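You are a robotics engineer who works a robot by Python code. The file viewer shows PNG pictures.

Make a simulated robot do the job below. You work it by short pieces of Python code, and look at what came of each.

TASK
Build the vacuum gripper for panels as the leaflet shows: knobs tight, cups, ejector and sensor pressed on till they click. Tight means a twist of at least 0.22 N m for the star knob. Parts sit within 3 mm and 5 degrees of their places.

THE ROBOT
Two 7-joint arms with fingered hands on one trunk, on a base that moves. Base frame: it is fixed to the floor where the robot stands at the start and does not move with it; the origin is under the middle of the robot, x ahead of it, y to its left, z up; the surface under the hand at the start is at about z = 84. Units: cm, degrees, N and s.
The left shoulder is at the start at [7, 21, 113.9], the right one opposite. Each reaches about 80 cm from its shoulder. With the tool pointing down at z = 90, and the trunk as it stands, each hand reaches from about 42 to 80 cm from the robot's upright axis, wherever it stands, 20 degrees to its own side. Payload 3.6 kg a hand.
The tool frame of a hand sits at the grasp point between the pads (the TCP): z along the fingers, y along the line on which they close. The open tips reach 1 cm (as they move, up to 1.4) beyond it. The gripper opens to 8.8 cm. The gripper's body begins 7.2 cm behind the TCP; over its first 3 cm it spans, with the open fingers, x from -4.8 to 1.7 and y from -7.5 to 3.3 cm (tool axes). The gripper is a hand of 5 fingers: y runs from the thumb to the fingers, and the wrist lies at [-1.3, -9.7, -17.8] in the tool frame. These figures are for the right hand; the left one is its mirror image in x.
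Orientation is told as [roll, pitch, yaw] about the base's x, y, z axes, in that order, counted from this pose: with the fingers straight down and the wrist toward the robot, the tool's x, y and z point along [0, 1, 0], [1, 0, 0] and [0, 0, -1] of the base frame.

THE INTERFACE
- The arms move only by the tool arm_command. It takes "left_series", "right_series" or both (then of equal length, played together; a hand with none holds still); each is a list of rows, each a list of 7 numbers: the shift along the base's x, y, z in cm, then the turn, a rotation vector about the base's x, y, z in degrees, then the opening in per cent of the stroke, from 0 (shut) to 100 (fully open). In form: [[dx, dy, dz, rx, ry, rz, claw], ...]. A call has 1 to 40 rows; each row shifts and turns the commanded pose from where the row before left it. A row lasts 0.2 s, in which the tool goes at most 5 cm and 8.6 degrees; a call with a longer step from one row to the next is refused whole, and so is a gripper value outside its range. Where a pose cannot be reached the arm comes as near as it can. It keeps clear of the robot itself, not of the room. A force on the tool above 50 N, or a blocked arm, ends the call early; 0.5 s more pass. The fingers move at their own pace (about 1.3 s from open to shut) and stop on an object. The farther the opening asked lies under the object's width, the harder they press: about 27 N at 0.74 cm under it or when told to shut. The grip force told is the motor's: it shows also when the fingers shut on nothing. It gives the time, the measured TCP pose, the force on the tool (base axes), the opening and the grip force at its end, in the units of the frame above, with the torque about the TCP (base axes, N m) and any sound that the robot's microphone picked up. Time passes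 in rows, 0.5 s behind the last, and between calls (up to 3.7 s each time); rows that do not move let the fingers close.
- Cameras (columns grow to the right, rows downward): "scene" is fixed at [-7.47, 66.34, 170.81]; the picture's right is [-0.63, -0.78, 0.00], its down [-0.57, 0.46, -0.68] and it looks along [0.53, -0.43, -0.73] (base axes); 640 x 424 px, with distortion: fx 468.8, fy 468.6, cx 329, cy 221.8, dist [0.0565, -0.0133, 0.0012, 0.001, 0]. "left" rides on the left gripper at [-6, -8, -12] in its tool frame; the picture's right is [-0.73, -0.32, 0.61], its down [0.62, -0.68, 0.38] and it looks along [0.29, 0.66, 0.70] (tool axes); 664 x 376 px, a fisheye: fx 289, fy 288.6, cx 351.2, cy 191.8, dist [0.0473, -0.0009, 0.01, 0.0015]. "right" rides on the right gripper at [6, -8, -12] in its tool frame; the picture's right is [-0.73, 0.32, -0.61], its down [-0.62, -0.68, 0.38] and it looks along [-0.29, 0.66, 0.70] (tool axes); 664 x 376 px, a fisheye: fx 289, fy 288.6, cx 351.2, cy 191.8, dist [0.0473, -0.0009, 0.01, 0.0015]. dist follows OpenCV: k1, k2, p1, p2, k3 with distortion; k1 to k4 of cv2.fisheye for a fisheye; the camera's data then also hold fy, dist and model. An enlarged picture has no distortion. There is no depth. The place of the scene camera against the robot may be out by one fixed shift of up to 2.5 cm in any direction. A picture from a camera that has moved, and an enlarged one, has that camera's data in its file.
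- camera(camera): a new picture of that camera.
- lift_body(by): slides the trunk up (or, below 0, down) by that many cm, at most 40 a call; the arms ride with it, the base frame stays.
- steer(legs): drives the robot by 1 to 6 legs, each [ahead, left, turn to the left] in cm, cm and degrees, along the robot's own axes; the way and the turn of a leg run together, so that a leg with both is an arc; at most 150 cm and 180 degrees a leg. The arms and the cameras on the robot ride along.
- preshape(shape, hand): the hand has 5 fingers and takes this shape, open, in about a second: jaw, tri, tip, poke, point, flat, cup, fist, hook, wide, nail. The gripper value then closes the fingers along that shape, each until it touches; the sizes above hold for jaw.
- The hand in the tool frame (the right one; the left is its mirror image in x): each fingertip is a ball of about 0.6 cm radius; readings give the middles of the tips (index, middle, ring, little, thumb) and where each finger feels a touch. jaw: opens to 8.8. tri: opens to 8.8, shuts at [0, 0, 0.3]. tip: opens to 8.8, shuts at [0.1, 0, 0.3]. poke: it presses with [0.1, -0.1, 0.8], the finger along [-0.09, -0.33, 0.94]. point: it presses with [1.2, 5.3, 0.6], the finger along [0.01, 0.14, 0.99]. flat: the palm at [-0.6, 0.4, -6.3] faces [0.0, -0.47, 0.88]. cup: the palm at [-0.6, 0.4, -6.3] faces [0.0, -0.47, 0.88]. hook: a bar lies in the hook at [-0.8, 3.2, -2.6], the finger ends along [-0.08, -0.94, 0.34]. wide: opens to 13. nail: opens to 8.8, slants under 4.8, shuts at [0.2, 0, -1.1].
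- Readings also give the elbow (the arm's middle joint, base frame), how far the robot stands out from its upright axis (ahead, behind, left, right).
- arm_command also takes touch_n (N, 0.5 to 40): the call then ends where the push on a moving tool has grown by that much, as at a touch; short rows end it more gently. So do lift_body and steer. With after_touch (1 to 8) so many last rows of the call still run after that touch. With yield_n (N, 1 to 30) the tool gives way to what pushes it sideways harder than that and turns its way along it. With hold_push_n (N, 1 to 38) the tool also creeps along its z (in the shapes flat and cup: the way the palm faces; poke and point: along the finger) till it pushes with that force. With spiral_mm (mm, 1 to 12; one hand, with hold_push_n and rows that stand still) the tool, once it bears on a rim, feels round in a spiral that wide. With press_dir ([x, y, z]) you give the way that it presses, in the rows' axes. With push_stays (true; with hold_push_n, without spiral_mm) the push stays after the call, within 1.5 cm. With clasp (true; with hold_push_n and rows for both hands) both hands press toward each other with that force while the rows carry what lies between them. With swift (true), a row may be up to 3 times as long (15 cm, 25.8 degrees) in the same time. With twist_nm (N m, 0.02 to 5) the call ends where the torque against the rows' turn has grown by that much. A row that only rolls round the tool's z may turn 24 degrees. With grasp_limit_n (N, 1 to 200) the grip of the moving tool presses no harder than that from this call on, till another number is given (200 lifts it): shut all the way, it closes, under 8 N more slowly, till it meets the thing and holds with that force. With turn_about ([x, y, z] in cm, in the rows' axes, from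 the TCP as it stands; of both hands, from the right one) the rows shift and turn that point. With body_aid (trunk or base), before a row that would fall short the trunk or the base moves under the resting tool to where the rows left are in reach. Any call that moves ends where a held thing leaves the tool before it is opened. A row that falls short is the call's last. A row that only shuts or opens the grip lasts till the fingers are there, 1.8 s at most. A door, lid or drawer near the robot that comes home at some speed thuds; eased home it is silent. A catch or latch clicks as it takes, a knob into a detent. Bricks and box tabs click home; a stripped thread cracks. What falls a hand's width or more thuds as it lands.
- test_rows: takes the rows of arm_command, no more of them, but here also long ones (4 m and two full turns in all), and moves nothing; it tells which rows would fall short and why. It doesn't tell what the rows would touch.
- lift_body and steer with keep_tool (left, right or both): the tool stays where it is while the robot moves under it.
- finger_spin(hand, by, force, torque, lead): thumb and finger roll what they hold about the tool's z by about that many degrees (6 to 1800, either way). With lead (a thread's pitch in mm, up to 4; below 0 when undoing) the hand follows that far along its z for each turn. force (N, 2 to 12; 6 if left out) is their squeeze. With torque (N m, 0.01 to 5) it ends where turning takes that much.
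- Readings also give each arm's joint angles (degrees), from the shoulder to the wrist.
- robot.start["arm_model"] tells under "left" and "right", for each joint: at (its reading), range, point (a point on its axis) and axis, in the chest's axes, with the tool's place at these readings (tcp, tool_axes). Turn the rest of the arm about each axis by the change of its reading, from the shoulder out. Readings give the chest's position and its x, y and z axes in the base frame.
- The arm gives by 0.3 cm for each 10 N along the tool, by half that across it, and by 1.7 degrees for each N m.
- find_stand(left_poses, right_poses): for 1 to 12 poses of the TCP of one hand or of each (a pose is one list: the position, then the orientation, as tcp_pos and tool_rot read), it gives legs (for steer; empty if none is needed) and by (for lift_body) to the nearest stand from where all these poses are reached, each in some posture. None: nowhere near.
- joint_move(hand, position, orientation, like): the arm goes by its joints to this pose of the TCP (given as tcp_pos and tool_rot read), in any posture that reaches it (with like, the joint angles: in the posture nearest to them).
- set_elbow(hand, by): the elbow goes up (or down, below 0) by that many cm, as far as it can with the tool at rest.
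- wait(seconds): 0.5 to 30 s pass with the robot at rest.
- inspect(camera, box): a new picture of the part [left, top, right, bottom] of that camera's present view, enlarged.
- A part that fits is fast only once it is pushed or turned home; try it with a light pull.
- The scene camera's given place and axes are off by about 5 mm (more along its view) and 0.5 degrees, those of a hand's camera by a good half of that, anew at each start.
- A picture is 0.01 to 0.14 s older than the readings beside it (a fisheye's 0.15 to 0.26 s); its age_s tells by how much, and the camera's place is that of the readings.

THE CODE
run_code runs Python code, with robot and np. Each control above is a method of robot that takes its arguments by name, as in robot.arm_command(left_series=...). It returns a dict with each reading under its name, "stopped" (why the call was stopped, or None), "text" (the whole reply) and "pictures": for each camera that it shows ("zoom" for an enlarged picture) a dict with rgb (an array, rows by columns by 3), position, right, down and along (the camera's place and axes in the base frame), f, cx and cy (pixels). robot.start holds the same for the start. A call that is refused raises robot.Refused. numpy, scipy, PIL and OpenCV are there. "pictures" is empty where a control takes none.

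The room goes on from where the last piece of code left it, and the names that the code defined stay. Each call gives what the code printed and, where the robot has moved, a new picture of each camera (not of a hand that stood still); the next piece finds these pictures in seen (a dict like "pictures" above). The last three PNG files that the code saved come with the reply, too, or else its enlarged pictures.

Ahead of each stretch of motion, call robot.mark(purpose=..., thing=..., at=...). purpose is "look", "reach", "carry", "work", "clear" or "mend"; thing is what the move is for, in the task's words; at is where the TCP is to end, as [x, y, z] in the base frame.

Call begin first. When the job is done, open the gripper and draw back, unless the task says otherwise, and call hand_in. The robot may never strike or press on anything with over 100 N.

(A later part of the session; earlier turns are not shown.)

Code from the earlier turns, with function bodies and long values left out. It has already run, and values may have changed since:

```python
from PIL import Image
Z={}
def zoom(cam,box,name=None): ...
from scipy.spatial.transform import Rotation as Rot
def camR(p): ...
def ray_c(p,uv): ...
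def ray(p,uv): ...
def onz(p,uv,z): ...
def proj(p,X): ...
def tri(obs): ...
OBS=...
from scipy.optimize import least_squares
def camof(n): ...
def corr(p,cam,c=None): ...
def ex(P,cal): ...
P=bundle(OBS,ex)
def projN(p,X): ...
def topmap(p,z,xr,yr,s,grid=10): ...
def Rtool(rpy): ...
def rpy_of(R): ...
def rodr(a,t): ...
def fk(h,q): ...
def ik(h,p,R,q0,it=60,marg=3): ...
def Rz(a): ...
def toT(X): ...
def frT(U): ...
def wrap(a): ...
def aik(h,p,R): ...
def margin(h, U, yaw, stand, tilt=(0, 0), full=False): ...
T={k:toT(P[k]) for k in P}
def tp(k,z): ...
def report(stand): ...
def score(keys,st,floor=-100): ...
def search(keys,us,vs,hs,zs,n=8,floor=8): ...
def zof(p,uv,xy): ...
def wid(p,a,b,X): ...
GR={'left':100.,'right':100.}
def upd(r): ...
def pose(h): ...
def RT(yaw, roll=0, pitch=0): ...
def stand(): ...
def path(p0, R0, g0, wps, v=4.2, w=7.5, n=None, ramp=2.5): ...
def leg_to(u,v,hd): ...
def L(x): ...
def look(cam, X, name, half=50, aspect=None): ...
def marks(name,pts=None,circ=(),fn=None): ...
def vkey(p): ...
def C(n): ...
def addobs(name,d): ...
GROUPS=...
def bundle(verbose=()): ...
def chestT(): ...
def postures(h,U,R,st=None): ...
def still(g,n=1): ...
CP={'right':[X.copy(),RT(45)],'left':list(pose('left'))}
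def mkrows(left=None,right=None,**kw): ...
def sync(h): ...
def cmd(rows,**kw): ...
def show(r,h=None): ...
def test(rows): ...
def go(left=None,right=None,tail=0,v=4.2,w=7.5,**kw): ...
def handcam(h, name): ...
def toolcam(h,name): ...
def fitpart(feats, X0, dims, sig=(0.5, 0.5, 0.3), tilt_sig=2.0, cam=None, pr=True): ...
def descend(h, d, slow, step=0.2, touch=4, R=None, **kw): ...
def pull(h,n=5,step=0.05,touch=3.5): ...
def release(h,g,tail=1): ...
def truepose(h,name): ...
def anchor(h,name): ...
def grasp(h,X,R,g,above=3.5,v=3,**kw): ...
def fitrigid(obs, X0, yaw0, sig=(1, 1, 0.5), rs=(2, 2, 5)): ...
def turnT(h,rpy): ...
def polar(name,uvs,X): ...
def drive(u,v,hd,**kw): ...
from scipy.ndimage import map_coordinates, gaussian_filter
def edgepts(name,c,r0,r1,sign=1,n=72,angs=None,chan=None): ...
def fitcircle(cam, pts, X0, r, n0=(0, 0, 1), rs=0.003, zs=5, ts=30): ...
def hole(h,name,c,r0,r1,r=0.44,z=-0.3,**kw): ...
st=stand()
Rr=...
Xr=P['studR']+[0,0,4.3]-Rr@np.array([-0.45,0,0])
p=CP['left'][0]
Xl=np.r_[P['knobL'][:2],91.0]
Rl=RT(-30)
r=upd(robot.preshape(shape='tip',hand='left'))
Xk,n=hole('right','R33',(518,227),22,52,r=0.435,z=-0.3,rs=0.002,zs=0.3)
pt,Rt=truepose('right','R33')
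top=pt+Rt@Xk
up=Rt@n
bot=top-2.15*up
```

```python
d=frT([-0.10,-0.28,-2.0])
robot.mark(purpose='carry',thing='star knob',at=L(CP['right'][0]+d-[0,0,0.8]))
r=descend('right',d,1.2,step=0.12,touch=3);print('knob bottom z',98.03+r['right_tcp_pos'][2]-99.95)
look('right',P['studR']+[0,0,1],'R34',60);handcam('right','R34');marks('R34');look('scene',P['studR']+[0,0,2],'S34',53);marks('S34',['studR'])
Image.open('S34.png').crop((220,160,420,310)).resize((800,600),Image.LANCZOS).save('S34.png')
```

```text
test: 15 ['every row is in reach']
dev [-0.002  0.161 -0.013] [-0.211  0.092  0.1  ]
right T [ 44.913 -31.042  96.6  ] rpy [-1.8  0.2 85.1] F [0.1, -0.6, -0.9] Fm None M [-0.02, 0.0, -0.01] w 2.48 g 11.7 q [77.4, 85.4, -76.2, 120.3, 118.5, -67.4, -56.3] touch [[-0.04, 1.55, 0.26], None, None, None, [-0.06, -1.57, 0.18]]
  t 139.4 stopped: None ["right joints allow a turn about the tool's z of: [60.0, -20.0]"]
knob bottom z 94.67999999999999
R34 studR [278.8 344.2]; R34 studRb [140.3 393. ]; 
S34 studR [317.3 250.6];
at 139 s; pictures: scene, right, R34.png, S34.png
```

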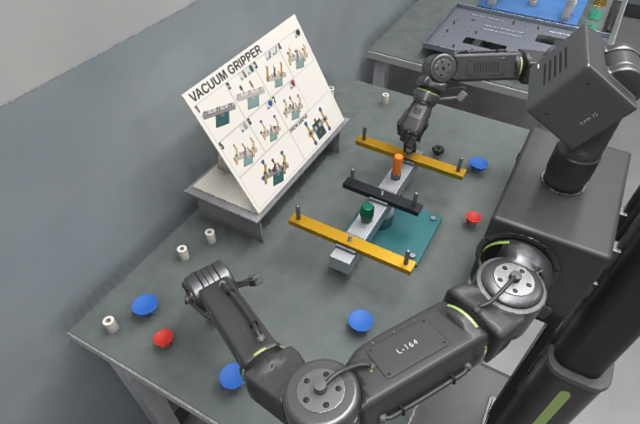

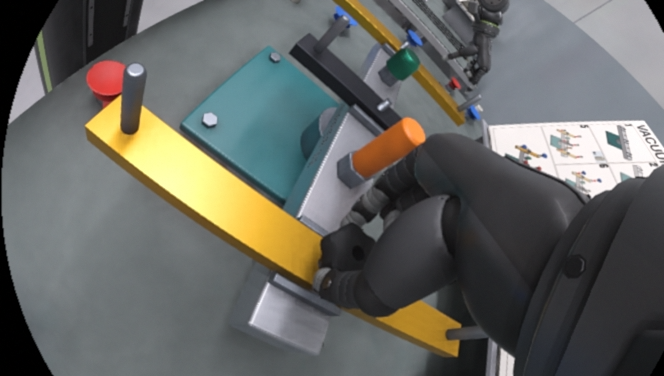

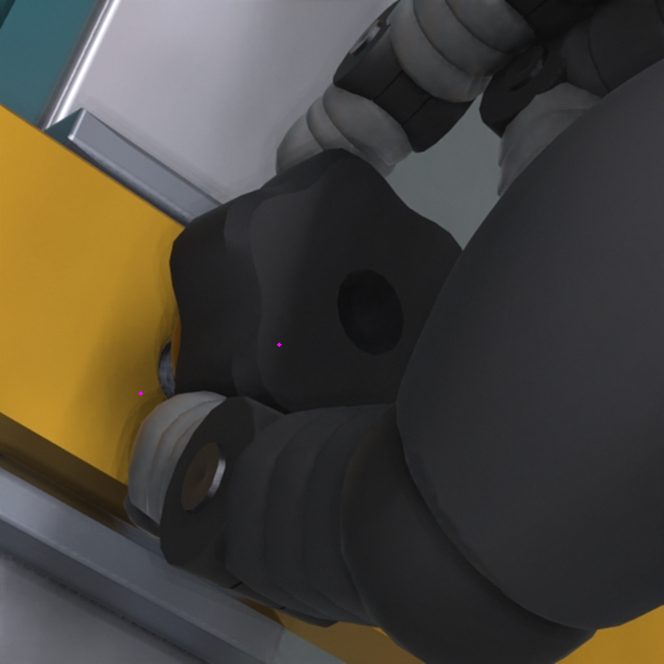

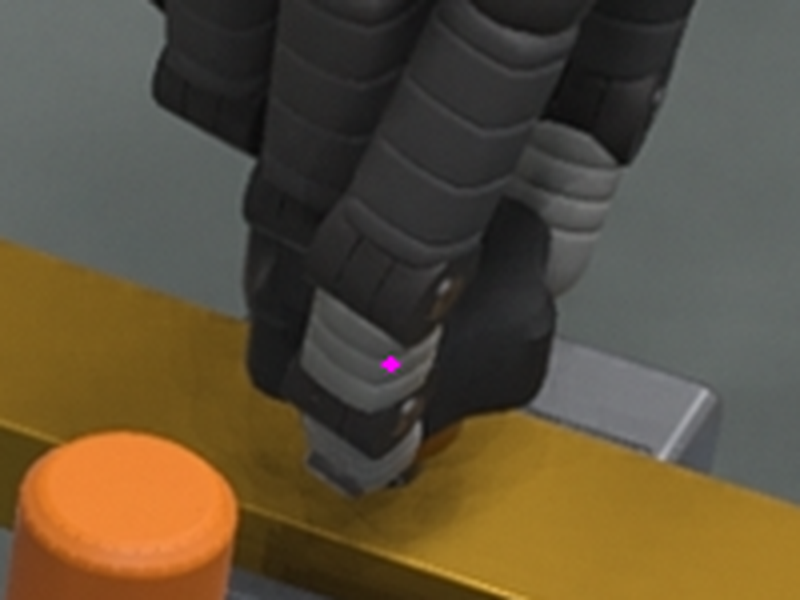

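```python
r=cmd({'right_series':[[0,0,-0.08,0,0,0,0]]*8},touch_n=2.5);print('knob bottom z',98.03+r['right_tcp_pos'][2]-99.95)
look('right',P['studR']+[0,0,1],'R35',60);handcam('right','R35')
c=proj(toolcam('right','R35'),[-0.66,0.03,-0.31]);Xk,n=hole('right','R35',c,22,52,r=0.435,z=-0.3,rs=0.002,zs=0.3)
pt,Rt=truepose('right','R35');print('top',toT(pt+Rt@Xk),np.degrees(toT(Rt@n)))
```

```text
resync [-0.137  0.025  0.53 ] [-0.063  0.099  0.075]
right T [ 44.777 -31.138  96.5  ] rpy [-1.8  0.1 85.1] F [-1.6, -0.1, -1.1] Fm None M [0.04, 0.02, 0.04] w 2.48 g 11.7 q [77.2, 85.4, -76.2, 120.2, 118.5, -67.3, -56.5] touch [[-0.1, 1.52, 0.29], None, None, None, [-0.1, -1.6, 0.25]]
  t 140.6 stopped: stopped in row 3 (right hand): the force on the tool changed by as much as was asked; the commanded pose now lies on the row's line, as far along as the tool got ["right joints allow a turn about the tool's z of: [60.0, -20.0]", "stopped in row 3 (right hand): the force on the tool changed by as much as was asked; the commanded pose now lies on the row's line, as far along as the tool got"]
knob bottom z 94.58
R35 tool centre [-0.778  0.108 -0.169] up [-0.017 -0.016 -1.   ] tilt x,y [-0.947 -0.935] r 0.435 err 0.0035
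top [ 45.597 -31.015  96.718] [-0.902 -0.776 57.283]
at 141 s; pictures: scene, 213_zoom.png
```

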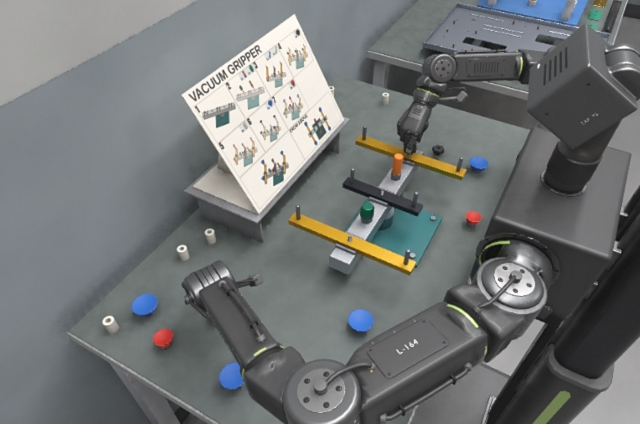

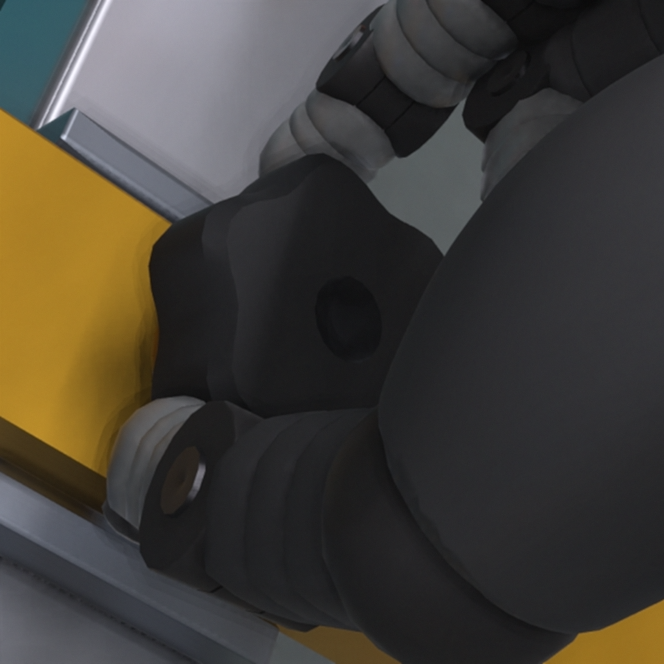

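```python
anchor('right','R35')
X=np.r_[P['studR'][:2],96.35]-RT(85)@np.array([0.03,-0.05,0])
robot.mark(purpose='work',thing='star knob',at=L(X))
rows=mkrows(right=[(X,RT(85),46)],v=0.4);rows['right_series']=still(46,1)+[x[:6]+[46] for x in rows['right_series']]
r=cmd(rows,grasp_limit_n=200)
r=upd(robot.finger_spin(hand='right',by=360,force=7,torque=0.3,lead=1.5));sync('right');show(r,'right');print(r['right_fingertips'])
look('right',P['studR']+[0,0,1],'R36',60);handcam('right','R36');look('scene',P['studR']+[0,0,2],'S36',53)
```

```text
true [ 44.819 -31.055  96.526] CP [ 44.777 -31.138  96.5  ] read [ 44.777 -31.138  96.5  ] [-1.778  0.084 85.009]
dev [0.051 0.145 0.04 ] [-0.046 -0.537  0.101]
right T [ 45.576 -30.867  96.39 ] rpy [-0.5  0.2 85.1] F [-0.6, -0.1, 0.5] Fm None M [0.01, 0.01, 0.0] w 4.06 g 0.1 q [77.2, 83.4, -76.1, 117.9, 118.7, -68.7, -56.0] touch None
  t 142.8 stopped: None ["right joints allow a turn about the tool's z of: [70.0, -20.0]"]
right T [ 45.565 -30.841  96.35 ] rpy [-0.2 -0.2 85.1] F [-0.3, 0.8, -0.1] Fm [0.11, 0.37, -0.14] M [-0.02, -0.01, -0.02] w 2.96 g 0.0 q [76.9, 83.3, -76.2, 117.6, 118.9, -68.6, -56.3] touch None
  t 167.7 stopped: None ['fingers rolled: 364.0', 'strokes: 11']
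[[0.7, 2.43, 0.42], [-0.73, -0.16, -3.89], [-2.06, -0.44, -4.62], [-3.06, -0.58, -5.24], [-0.72, -2.64, 0.4]]
at 168 s; pictures: scene, right, 217_zoom.png, 218_zoom.png
```

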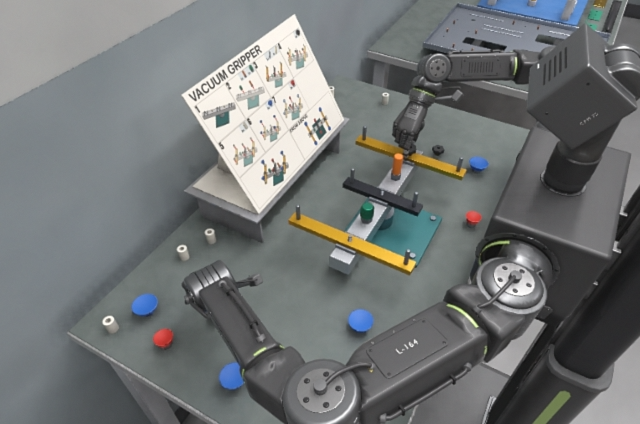

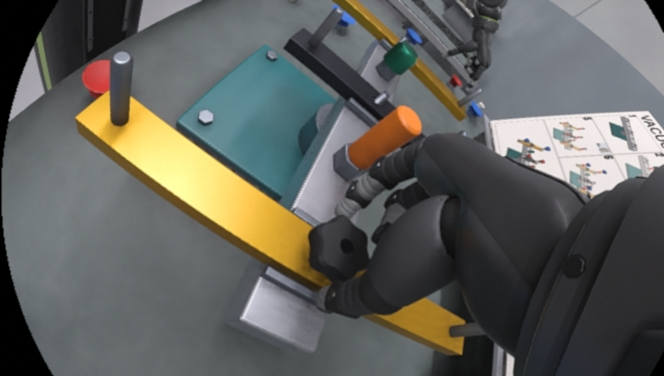

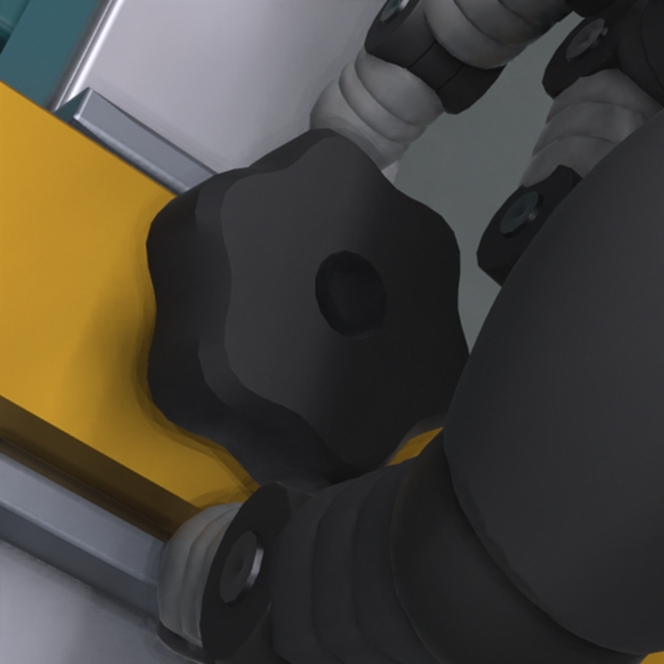

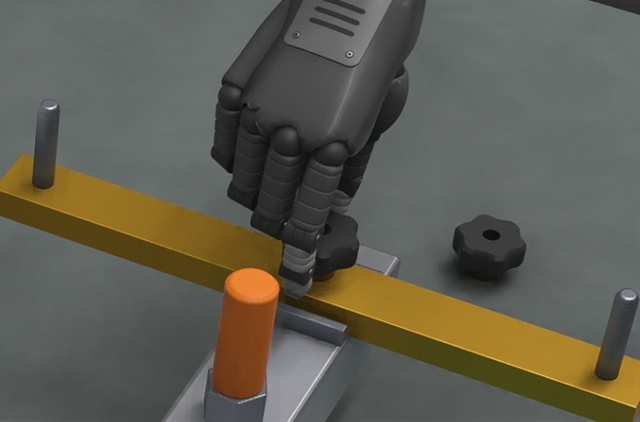

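```python
Z['R36f']=seen['right'];addobs('R36f',{'RN':(122,58),'boltR':(205.5,117),'boltL':(271.5,55.5),'studM':(385,97),'MN':(356.5,11)});bundle(verbose=('studR',))
def knobz(h,name,c,stud,r0=22,r1=52):
    pts=edgepts(name,c,r0,r1);cam=C(name);X,n,rr,e=fitcircle(cam,pts,onz(cam,c,96.5),0.435,rs=0.1,zs=0.05,ts=0.01)
    uv=proj(cam,X);z=zof(cam,uv,P[stud]);print(name,'hole px',uv,'top z on stud axis',z,'r at 96.5',round(rr,3),'z by size',round(cam['position'][2]-(cam['position'][2]-96.5)*0.435/rr,2));return z
knobz('right','R36',(351,293),'studR');knobz('right','R35',(349,318),'studR');knobz('right','R34',(371,311),'studR')
print(zof(C('S36'),(325,231),P['studR']))
```

```text
{'scene': array([-0.066, -1.169, -1.216,  0.061,  0.527, -0.336]), 'left': array([-0.061,  0.012,  0.004,  0.118, -0.275,  0.099]), 'right': array([-0.035, -0.001,  0.265,  0.292,  0.162,  0.072])} 106.8 215
studR [ 45.496 -31.063  95.483] [1.5, 2.2, 0.5, 0.3, 0.4, 0.8, 1.2, 1.1]
MN [ 37.222 -14.012  98.414] [0.7, 1.2, 1.8, 1.5, 0.5, 0.6, 1.6, 0.9, 17.0]
R36 hole px [350.982 294.163] top z on stud axis (np.float64(96.66), np.float64(0.05)) r at 96.5 0.442 z by size 96.67
R35 hole px [348.631 318.094] top z on stud axis (np.float64(96.84), np.float64(0.03)) r at 96.5 0.449 z by size 96.86
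R34 hole px [370.5   311.131] top z on stud axis (np.float64(97.01), np.float64(0.02)) r at 96.5 0.447 z by size 96.8
(np.float64(96.59), np.float64(0.18))
at 168 s; pictures: none, as the robot has not moved
```

```python
OBS['MN']=OBS['MN'][:-1]
r=upd(robot.finger_spin(hand='right',by=950,force=7,torque=0.3,lead=1.8));sync('right');show(r,'right');print(r['right_fingertips'])
look('right',P['studR']+[0,0,1],'R37',60);handcam('right','R37');look('scene',P['studR']+[0,0,2],'S37',53)
c=proj(C('R37'),np.r_[P['studR'][:2],96.35]);knobz('right','R37',c,'studR')
```

```text
right T [ 44.801 -32.258  95.86 ] rpy [-0.5 -0.3 56.9] F [0.4, 1.1, -0.2] Fm [-0.32, 0.5, -0.26] M [0.01, 0.01, 0.0] w 5.97 g 0.0 q [65.1, 93.7, -67.1, 128.3, 105.9, -53.0, -27.8] touch [[0.13, 3.04, 0.35], None, None, None, None]
  t 252.3 stopped: None ['fingers rolled: 950.0', 'strokes: 25']
[[0.04, 3.37, 0.35], [-0.71, -0.27, -4.03], [-2.14, -0.58, -4.61], [-2.98, -0.72, -5.21], [-0.01, -3.47, 0.38]]
R37 hole px [320.431 332.825] top z on stud axis (np.float64(96.41), np.float64(0.11)) r at 96.5 0.43 z by size 96.37
at 252 s; pictures: scene, right, 221_zoom.png, 222_zoom.png
```

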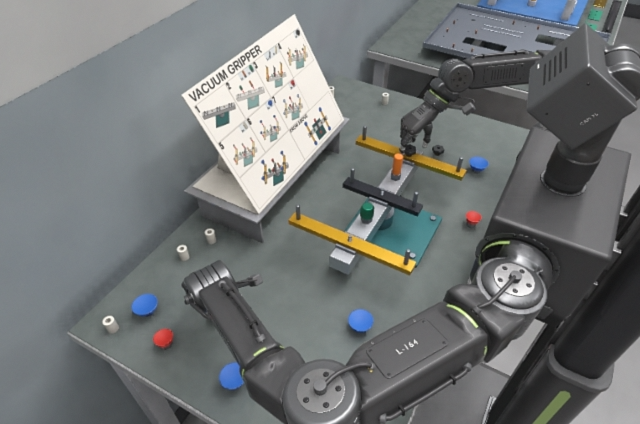

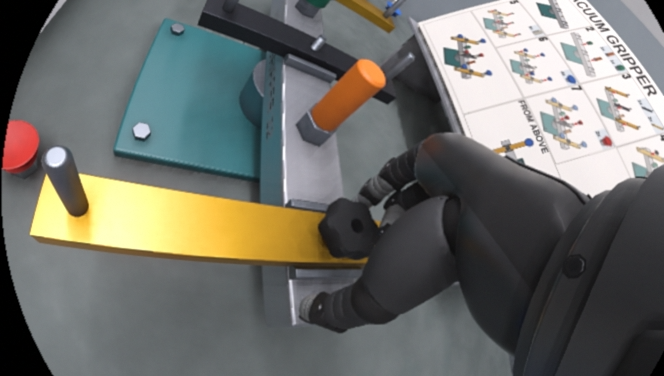

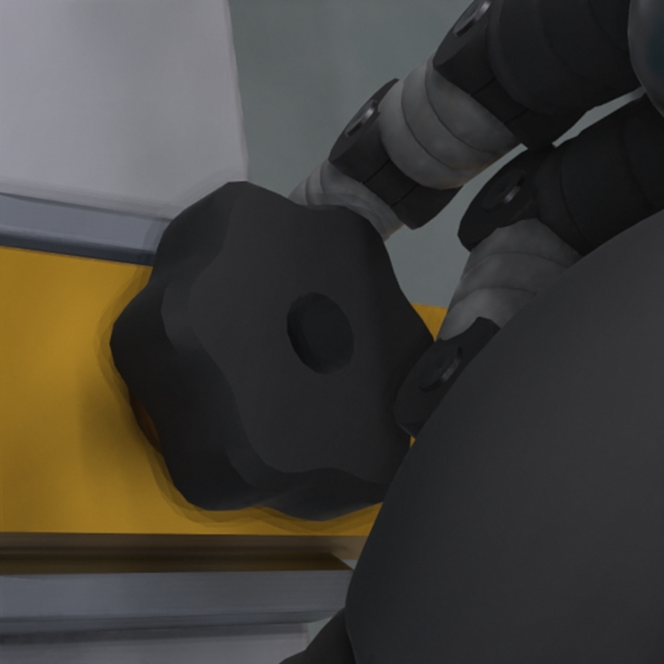

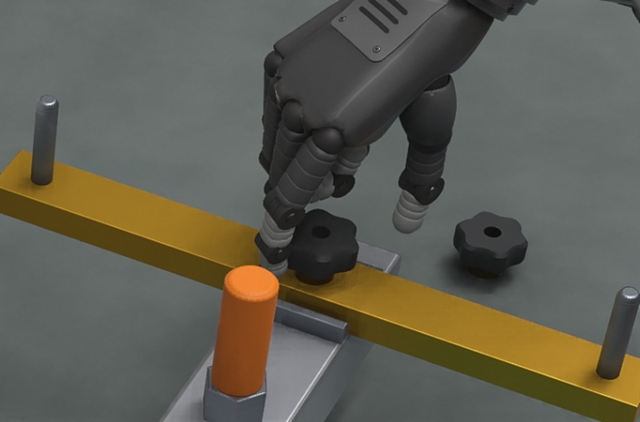

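```python
print(r['text'])
Xk=np.r_[P['studR'][:2],96.38];Xk=onz(C('R37'),(320.4,332.8),96.38);print(toT(Xk))
print('valleys',polar('R37',[(300,207),(408,298),(325,468),(222,375),(216,262)],Xk))
print('lobes',polar('R37',[(248,184),(365,220),(434,345),(285,470),(192,320)],Xk))
look('scene',Xk,'S37',40);z=[np.r_[P['studR'][:2],zz] for zz in(96.33,94.13)]
marks('S37',z,[(z[1],0.9)]);Image.open('S37.png').crop((220,140,420,290)).resize((800,600),Image.LANCZOS).save('S37.png')
```

```text
time_s: 252.3
left_tcp_pos: [48.32, 49.78, 91.06]
left_tool_rot: [-0.1, -0.1, -8.1]
left_wrist_force: [-0.5, 0.3, 0.4]
left_mean force: [0.13, -0.04, 0.05]
left_ft_torque: [0.01, -0.04, -0.03]
left_width: 8.23
left_grip_force: 0.1
left_shape: tip
left_fingertips: [[-0.06, 4.92, 0.22], [0.86, -0.29, -3.96], [2.11, -0.49, -4.61], [2.99, -0.69, -5.22], [0.02, -4.98, 0.04]]
left_joint angles: [92.2, 66.2, -102.4, 93.1, 93.1, -42.4, -4.6]
left_elbow: [9.9, 52.11, 114.13]
right_tcp_pos: [53.6, -13.22, 95.86]
right_tool_rot: [-0.5, -0.3, 78.8]
right_wrist_force: [0.4, 1.1, -0.2]
right_mean force: [-0.32, 0.5, -0.26]
right_ft_torque: [0.01, 0.01, 0.0]
right_width: 5.97
right_grip_force: 0.0
right_shape: tip
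right_fingertips: [[0.04, 3.37, 0.35], [-0.71, -0.27, -4.03], [-2.14, -0.58, -4.61], [-2.98, -0.72, -5.21], [-0.01, -3.47, 0.38]]
right_touch: [[0.13, 3.04, 0.35], -, -, -, -]
right_joint angles: [65.1, 93.7, -67.1, 128.3, 105.9, -53.0, -27.8]
right_elbow: [34.14, -46.06, 115.02]
trunk travel left (down, up): [-67.8, 26.2]
robot x, y, heading: [7.44, -0.93, 22.1]
stands out: [62.1, 26.7, 54.6, 58.4]
chest position: [7.44, -0.73, 114.23]
chest axes: [[0.9274, 0.374, -0.0022], [-0.374, 0.9274, -0.0001], [0.002, 0.0009, 1.0]]
fingers rolled: 950.0
strokes: 25
[ 45.565 -31.152  96.38 ]
valleys [(np.float64(91.0), np.float64(1.37)), (np.float64(21.0), np.float64(1.42)), (np.float64(-98.0), np.float64(1.4)), (np.float64(-158.0), np.float64(1.41)), (np.float64(153.0), np.float64(1.37))]
lobes [(np.float64(114.0), np.float64(1.68)), (np.float64(57.0), np.float64(1.61)), (np.float64(0.0), np.float64(1.6)), (np.float64(-116.0), np.float64(1.58)), (np.float64(-180.0), np.float64(1.59))]
S37  [319.6 215.6]; S37  [310.5 268.6];
at 252 s; pictures: S37.png
```

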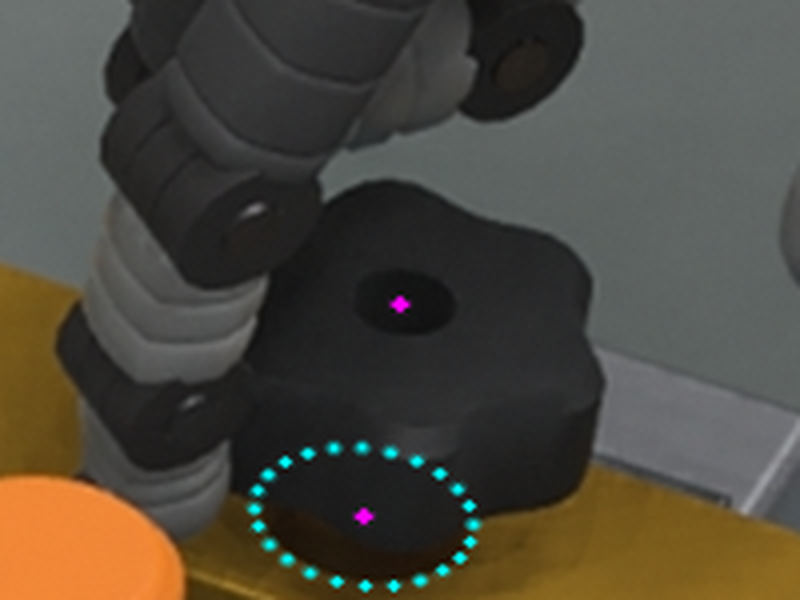

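```python
R1=RT(88);X=np.r_[P['studR'][:2],96.05]-R1@np.array([0.0,-0.08,0])
robot.mark(purpose='work',thing='star knob',at=L(X))
GR['right']=68
rows=mkrows(right=[(X,RT(62),66),(X,R1,50)],v=0.8,w=6);rows['right_series']+=still(50,1)
assert test(rows);r=cmd(rows)
look('right',P['studR']+[0,0,1],'R38',60);handcam('right','R38')
c=proj(C('R38'),np.r_[P['studR'][:2],96.35]);Xk,n=hole('right','R38',c,22,52,r=0.435,z=-0.3,rs=0.004,zs=0.1,ts=0.5)
```

```text
test: 10 ['every row is in reach']
dev [ 0.061 -0.06   0.   ] [0.342 0.23  0.1  ]
right T [ 45.559 -31.043  96.05 ] rpy [ 0.1 -0.4 88.1] F [-0.1, 0.3, -0.9] Fm None M [-0.01, 0.02, -0.01] w 4.44 g 0.2 q [65.4, 81.9, -64.2, 116.3, 119.0, -71.6, -58.8] touch None
  t 254.7 stopped: None ["right joints allow a turn about the tool's z of: [80.0, -10.0]"]
R38 tool centre [-0.015 -0.07  -0.289] up [ 0.009 -0.006 -1.   ] tilt x,y [ 0.506 -0.349] r 0.433 err 0.0041
at 255 s; pictures: scene, right, 227_zoom.png
```

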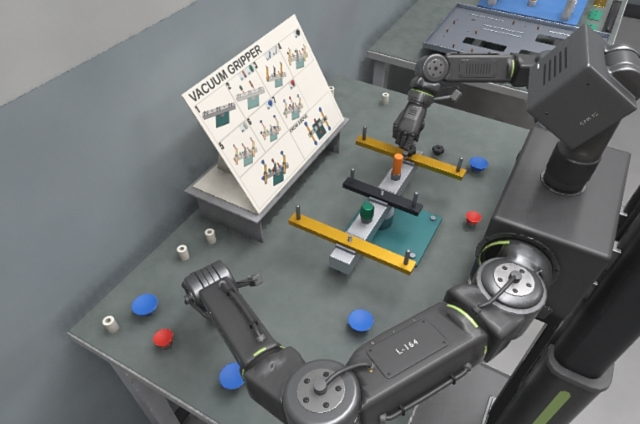

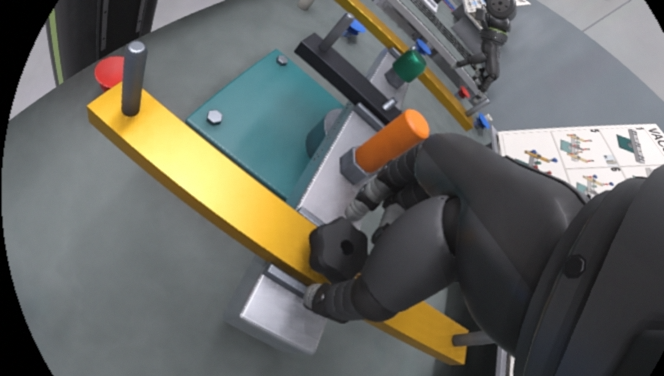

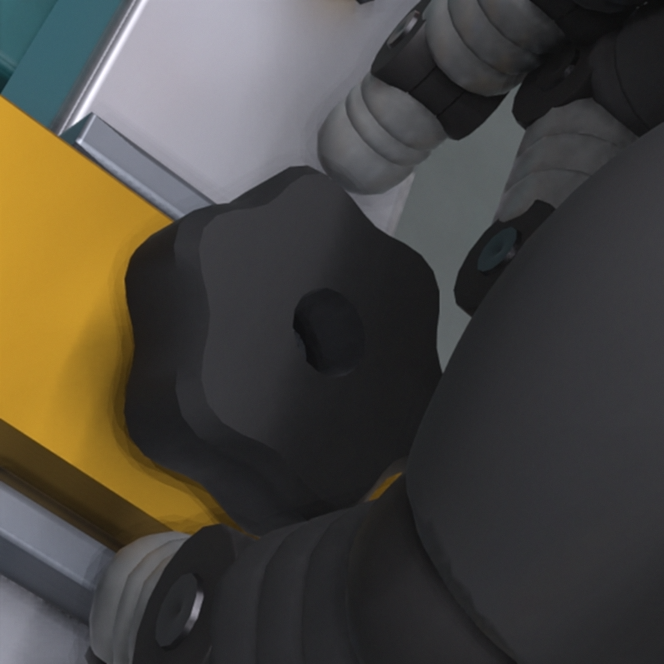

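```python
r=cmd({'right_series':still(0,1)+still(0,2)});print(r['right_fingertips'])
r=cmd({'right_series':[[0,0,0,0,0,-2.0,0]]*18},twist_nm=0.3);print(r['right_fingertips'])
look('right',P['studR']+[0,0,1],'R39',60);handcam('right','R39')
```

```text
dev [ 0.148  0.075 -0.04 ] [0.256 0.173 0.075]
right T [ 45.661 -30.923  96.01 ] rpy [ 0.1 -0.4 88.1] F [3.3, 0.1, -0.4] Fm [1.12, 0.24, 0.07] M [-0.04, -0.02, -0.03] w 2.31 g 27.1 q [65.4, 81.9, -64.2, 116.3, 118.9, -71.6, -58.8] touch [[-0.05, 1.61, 0.31], None, None, None, [0.1, -1.84, 0.22]]
  t 256.5 stopped: None ["right joints allow a turn about the tool's z of: [80.0, -10.0]"]
[[0.04, 1.8, 0.28], [-0.73, -0.34, -4.65], [-2.04, -0.63, -5.15], [-3.02, -0.74, -5.65], [0.03, -2.08, 0.29]]
resync [ 0.105 -0.038 -0.03 ] [ 0.256  0.227 17.657]
right T [ 45.656 -31.017  96.01 ] rpy [ 0.3 -0.4 69.7] F [3.5, -2.3, -0.9] Fm None M [-0.02, 0.02, 0.37] w 2.26 g 26.3 q [64.0, 87.2, -64.1, 122.6, 112.2, -60.5, -40.5] touch [[0.02, 1.5, 0.33], None, None, None, [-0.24, -1.76, 0.14]]
  t 259.8 stopped: stopped in row 11 (right hand): the torque grew by the amount asked; the commanded pose is now the measured one ["right joints allow a turn about the tool's z of: [60.0, -30.0]", 'stopped in row 11 (right hand): the torque grew by the amount asked; the commanded pose is now the measured one']
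[[0.04, 1.68, 0.36], [-0.62, -0.16, -4.84], [-2.07, -0.38, -5.52], [-3.08, -0.47, -6.08], [-0.34, -2.1, 0.23]]
at 260 s; pictures: scene, right, 231_zoom.png
```

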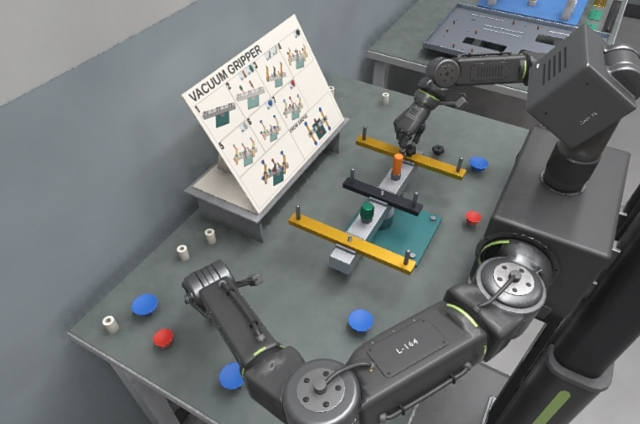

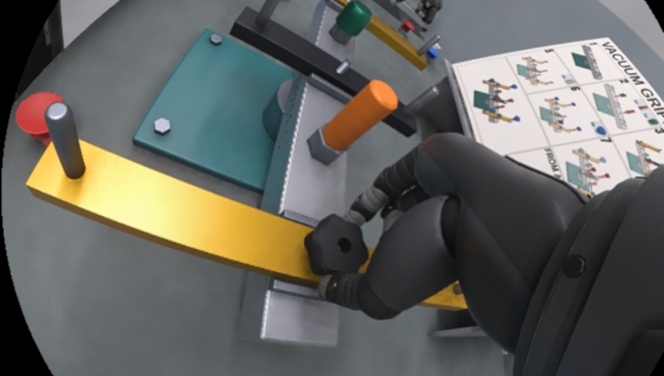

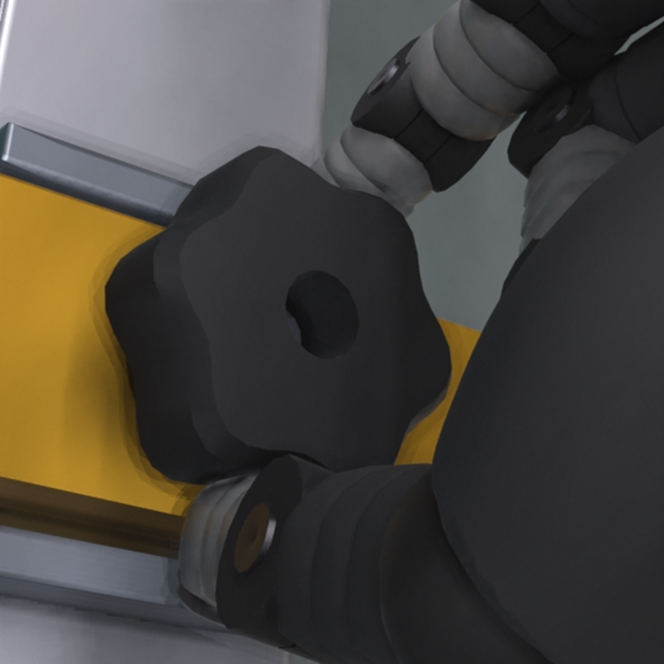

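```python
Z['R39f']=seen['right'];addobs('R39f',{'boltR':(162.5,126),'boltL':(216.5,39.5),'studM':(347.5,65)});bundle(verbose=('studR',))
z=knobz('right','R39',(322,315),'studR');Xk=onz(C('R39'),(322,314),96.33)
print('lobes',polar('R39',[(268,148),(396,208),(450,370),(236,437),(185,250)],Xk))
print('RN now',toT(onz(C('R39f'),(57,110),98.39)),T['RN'])
zoom('scene',[345,115,485,207],'S39');marks('S39',['RN','RF','MN','MF'])
Xk=P['knobL'];print('knobL lobes',polar('L33',[(352,171),(438,262),(408,405),(288,440),(205,340),(248,203)],Xk),'valleys',polar('L33',[(302,191),(392,218),(418,340),(345,421),(245,388),(229,270)],Xk))
pts=edgepts('R26f',(199,344),10,26,n=72);ang=[polar('R26f',[q],P['knobR1']-[0,0,0.3])[0] for q in pts];a=np.radians([x[0] for x in ang]);rr=np.array([x[1] for x in ang])
print('knobR1 lobe phase',np.degrees(np.angle(np.sum((rr-rr.mean())*np.exp(6j*a))))/6)
```

```text
{'scene': array([-0.041, -1.149, -1.227,  0.075,  0.514, -0.321]), 'left': array([-0.064,  0.015, -0.001,  0.135, -0.281,  0.104]), 'right': array([-0.026,  0.014,  0.25 ,  0.32 ,  0.184,  0.11 ])} 70.8 217
studR [ 45.498 -31.066  95.49 ] [1.6, 2.2, 0.4, 0.4, 0.3, 0.9, 1.1, 1.2]
R39 hole px [322.434 313.65 ] top z on stud axis (np.float64(96.47), np.float64(0.05)) r at 96.5 0.432 z by size 96.43
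lobes [(np.float64(117.0), np.float64(1.73)), (np.float64(58.0), np.float64(1.66)), (np.float64(-6.0), np.float64(1.65)), (np.float64(-122.0), np.float64(1.64)), (np.float64(173.0), np.float64(1.61))]
RN now [ 32.132 -31.002  98.39 ] [ 32.229 -31.108  98.412]
S39 RN [532.5 196.8]; S39 RF [92.2 51.4]; S39 MN [328.9 356.3]; S39 MF [ 36.7 247.6]; 
knobL lobes [(np.float64(-76.0), np.float64(1.63)), (np.float64(-136.0), np.float64(1.6)), (np.float64(163.0), np.float64(1.66)), (np.float64(106.0), np.float64(1.65)), (np.float64(44.0), np.float64(1.65)), (np.float64(-22.0), np.float64(1.65))] valleys [(np.float64(-50.0), np.float64(1.4)), (np.float64(-106.0), np.float64(1.36)), (np.float64(-171.0), np.float64(1.37)), (np.float64(134.0), np.float64(1.43)), (np.float64(75.0), np.float64(1.41)), (np.float64(11.0), np.float64(1.35))]
knobR1 lobe phase 4.268270309237431
at 260 s; pictures: S39.png
```

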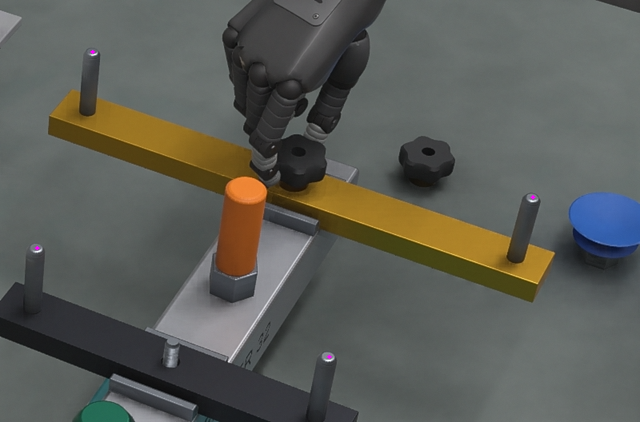

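```python
anchor('left','L33')
p=CP['right'][0]
robot.mark(purpose='clear',thing='star knob',at=L(p+[0,0,4]))
release('right',52)
Rr=RT(94);Xr=P['knobR1']-[0,0,0.36]-Rr@np.array([0.0,-0.08,0]);Rl=RT(-47);Xl=P['knobL']-[0,0,0.36]-Rl@np.array([0.0,-0.08,0])
robot.mark(purpose='reach',thing='star knob',at=L(Xr))
r=go(right=[(p+[0,0,3],None,56),(frT([43,-43,98]),RT(85),60),(Xr+[0,0,5],Rr,60),(Xr+[0,0,1.8],Rr,56)],left=[(Xl+[0,0,3.5],Rl,70),(Xl+[0,0,1.8],Rl,56)],v=3.2,tail=1)
look('right',P['knobR1'],'R40',55);handcam('right','R40');marks('R40')
look('left',P['knobL'],'L40',55);handcam('left','L40');marks('L40')
```

```text
true [63.422 28.211 90.987] CP [63.473 28.36  91.02 ] read [63.423 28.113 91.07 ] [  0.058  -0.189 -30.003]
dev [-0.02  0.03  0.05] [-0.1   -0.003 -0.1  ]
right T [ 45.635 -30.988  96.06 ] rpy [ 0.3 -0.3 69.6] F [-0.3, -0.2, -0.3] Fm [1.24, -0.12, -0.09] M [-0.02, 0.03, 0.01] w 4.58 g 0.1 q [64.0, 87.1, -64.1, 122.4, 112.3, -60.7, -40.6] touch None
  t 262.0 stopped: None ["right joints allow a turn about the tool's z of: [60.0, -30.0]"]
test: 13 ['every row is in reach']
dev [-0.119 -0.079  0.15 ] [ 0.048 -0.133 -0.1  ]
dev [-0.129  0.005 -0.119] [ 0.043 -0.09  -0.3  ]
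left T [63.375 28.262 87.58 ] rpy [  0.1  -0.1 -47.1] F [0.0, -0.9, -0.8] Fm None M [0.0, -0.03, 0.01] w 4.82 g 0.1 q [83.8, 62.7, -97.4, 83.0, 111.1, -44.9, -38.0] touch None
right T [ 41.786 -48.15   87.31 ] rpy [-0.1 -0.  93.7] F [-0.6, -0.1, 0.6] Fm None M [0.01, 0.01, -0.02] w 4.95 g 0.0 q [26.7, 92.3, -45.3, 92.5, 129.4, -76.6, -103.7] touch None
  t 265.1 stopped: None ["left joints allow a turn about the tool's z of: [50.0, -150.0]", "right joints allow a turn about the tool's z of: [120.0, 0.0]"]
R40 knobR1 [348.1 304.5]; 
L40 knobL [330.  301.2];
at 265 s; pictures: scene, right, left, R40.png, L40.png
```

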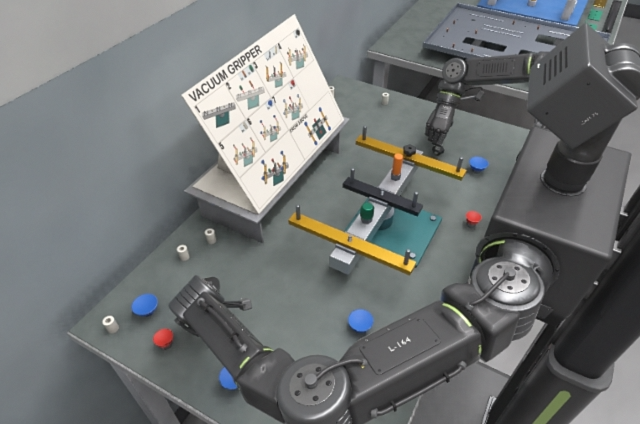

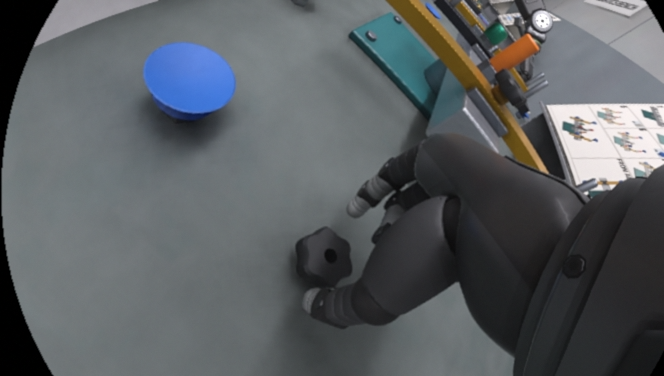

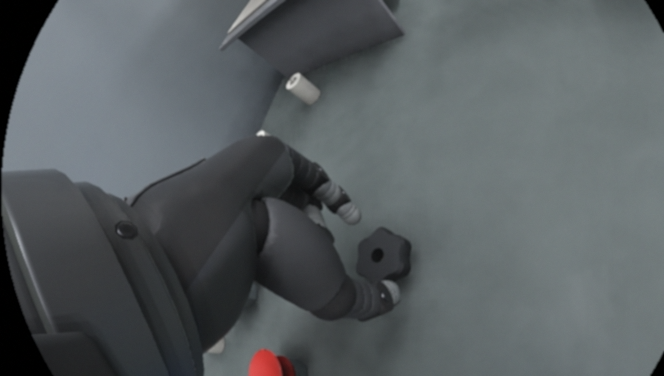

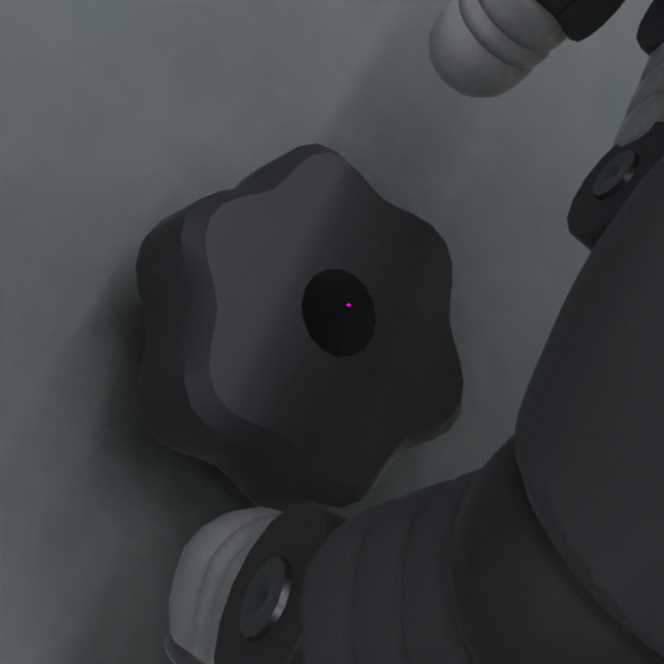

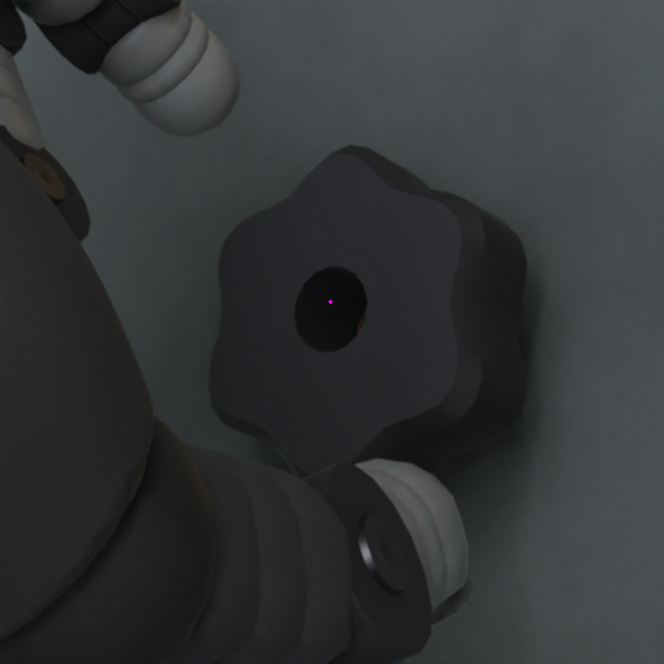

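```python
Xr_,n=hole('right','R40',(339,312),25,58,r=0.435,z=87.31-85.97,rs=0.004,zs=0.1,ts=0.5)
Xl_,n=hole('left','L40',(331,309),25,58,r=0.435,z=87.58-85.97,rs=0.004,zs=0.1,ts=0.5)
want=np.array([0.0,-0.08,-0.36])
dr=CP['right'][1]@(Xr_-want);dl=CP['left'][1]@(Xl_-want);print(toT(dr),toT(dl))
assert max(abs(dr[:2]).max(),abs(dl[:2]).max())<0.5
rows=mkrows(right=[(CP['right'][0]+dr,None,50)],left=[(CP['left'][0]+dl,None,50)],v=1.0)
for k in rows: rows[k]+=still(50,2)+still(0)
r=cmd(rows,grasp_limit_n=9);print(r['left_fingertips'],r['right_fingertips'])
for h,nm in(('right','R41'),('left','L41')):
    look(h,pose(h)[0],nm,55);handcam(h,nm);c=proj(toolcam(h,nm),want);hole(h,nm,c,25,62,r=0.435,z=-0.36,rs=0.003,zs=0.15)
```

```text
R40 tool centre [-0.116 -0.082  1.339] up [-0.002 -0.002 -1.   ] tilt x,y [-0.123 -0.092] r 0.435 err 0.0018
L40 tool centre [ 0.063 -0.089  1.622] up [-0.001 -0.002 -1.   ] tilt x,y [-0.067 -0.091] r 0.434 err 0.0019
[ 0.117  0.006 -1.699] [ 0.041  0.05  -1.982]
dev [-0.149 -0.102  0.014] [ 0.036 -0.1   -0.075]
dev [ 0.023  0.237 -0.13 ] [ 0.033 -0.068 -0.225]
left T [63.356 28.269 85.5  ] rpy [  0.1  -0.1 -47.1] F [0.3, 0.0, 0.5] Fm [-0.07, -0.03, -0.04] M [0.01, -0.01, -0.01] w 3.0 g 8.7 q [81.0, 62.0, -97.2, 81.7, 111.4, -42.8, -39.8] touch [[0.07, 1.56, 0.28], None, None, None, [0.09, -1.77, 0.15]]
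right T [ 42.022 -47.911  85.57 ] rpy [-0.1 -0.  93.7] F [0.0, -0.4, -0.7] Fm [-0.05, 0.18, 0.06] M [-0.02, -0.01, 0.02] w 2.87 g 8.2 q [26.0, 90.5, -45.9, 91.5, 128.3, -75.3, -104.3] touch [[0.08, 1.53, 0.32], None, None, None, [0.07, -1.82, 0.24]]
  t 267.8 stopped: None ["left joints allow a turn about the tool's z of: [50.0, -20.0]", "right joints allow a turn about the tool's z of: [120.0, 0.0]"]
[[0.0, 2.01, 0.32], [0.71, -0.3, -4.33], [2.09, -0.56, -4.99], [2.99, -0.75, -5.4], [0.05, -2.17, 0.21]] [[0.07, 2.0, 0.28], [-0.68, -0.25, -4.42], [-2.04, -0.59, -4.86], [-3.0, -0.62, -5.37], [-0.04, -2.23, 0.19]]
R41 tool centre [ 0.11   0.009 -0.27 ] up [ 0.003 -0.01  -1.   ] tilt x,y [ 0.17  -0.557] r 0.434 err 0.0022
L41 tool centre [ 0.207 -0.01  -0.378] up [-0.014 -0.009 -1.   ] tilt x,y [-0.801 -0.533] r 0.434 err 0.0046
at 268 s; pictures: scene, right, left, 241_zoom.png, 242_zoom.png
```

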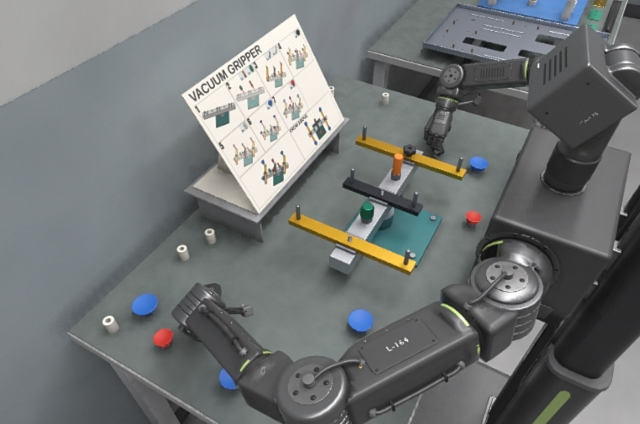

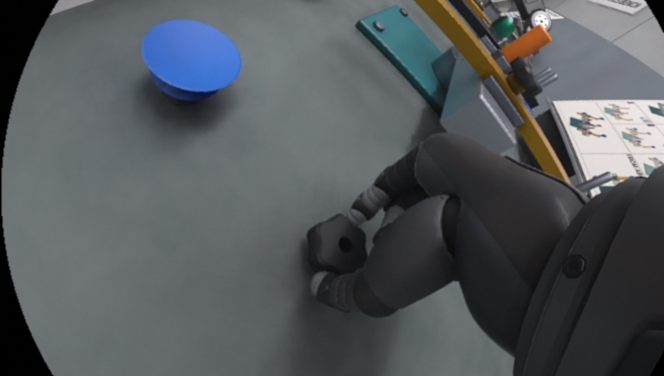

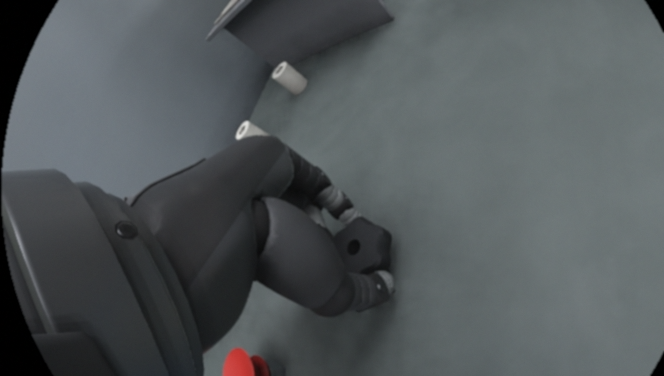

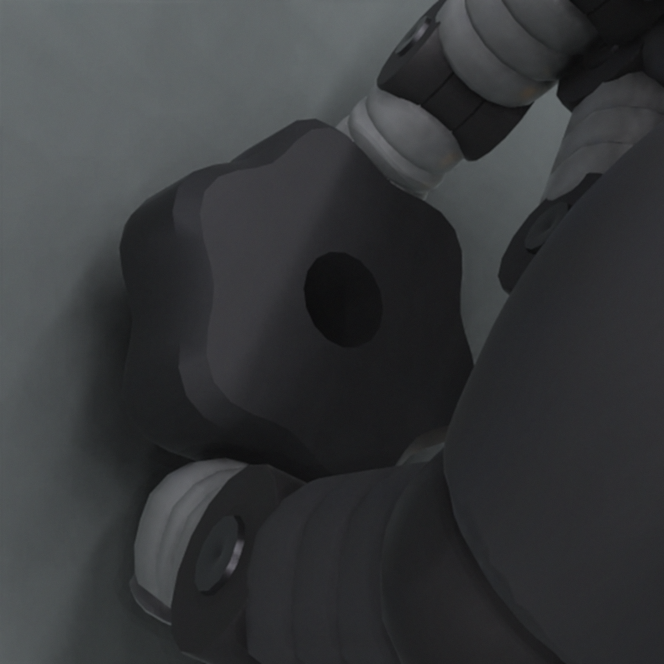

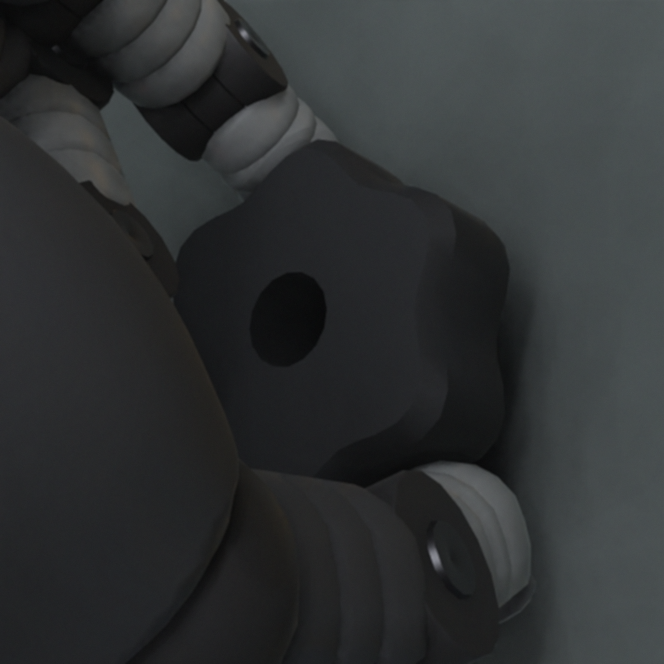

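```python
Rr=RT(94);Xr=P['studM']+[0,0,4.1]-Rr@np.array([0.1,0,0]);Rl=RT(-85);Xl=P['studL']+[0,0,4.1]-Rl@np.array([0.2,0,0])
pr=CP['right'][0];pl=CP['left'][0]
robot.mark(purpose='carry',thing='star knob',at=L(Xr-[0,0,3]))
r=go(right=[(pr+[0,0,6],None,0),(frT([43,-44,100]),Rr,0),(frT([45,-30,103.3]),Rr,0),(frT([45.5,-17,103.3]),Rr,0),(Xr+[0,0,1.8],Rr,0),(Xr,Rr,0)],
     left=[(pl+[0,0,5],None,0),(frT([53,17,99.5]),RT(-70),0),(Xl+[0,0,1.8]+frT([0,1,0]),Rl,0),(Xl,Rl,0)],v=3.6,tail=1)
for h,nm,k in(('right','R42','studM'),('left','L42','studL')):
    look(h,P[k]+[0,0,2],nm,60);handcam(h,nm);marks(nm,[k])
look('scene',(P['studM']+P['studL'])/2,'S42',60)
```

```text
test: 18 ['every row is in reach']
dev [-0.004 -0.026  0.243] [-0.  -0.   0.2]
dev [0.087 0.044 0.249] [-0.134  0.046 -0.   ]
left T [45.285  2.834 99.83 ] rpy [  0.    0.  -84.8] F [-0.2, 0.5, -0.3] Fm None M [0.0, 0.0, -0.01] w 2.77 g 9.1 q [99.4, 51.6, -93.8, 126.0, 104.7, -53.2, -13.4] touch [[0.11, 1.62, 0.31], None, None, None, [0.04, -1.73, 0.18]]
right T [ 45.672 -14.06   99.8  ] rpy [ 0.1  0.1 94. ] F [0.4, -0.7, -0.5] Fm None M [0.01, -0.01, -0.01] w 2.67 g 9.1 q [-46.3, 133.0, 44.2, 122.3, 141.7, -39.7, -54.5] touch [[0.17, 1.62, 0.28], None, None, None, [0.24, -1.65, 0.37]]
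  t 271.8 stopped: None ["left joints allow a turn about the tool's z of: [90.0, -210.0]", "right joints allow a turn about the tool's z of: [30.0, -60.0]"]
R42 studM [257.6 350.5]; 
L42 studL [401.4 342.7];
at 272 s; pictures: scene, right, left, R42.png, L42.png
```

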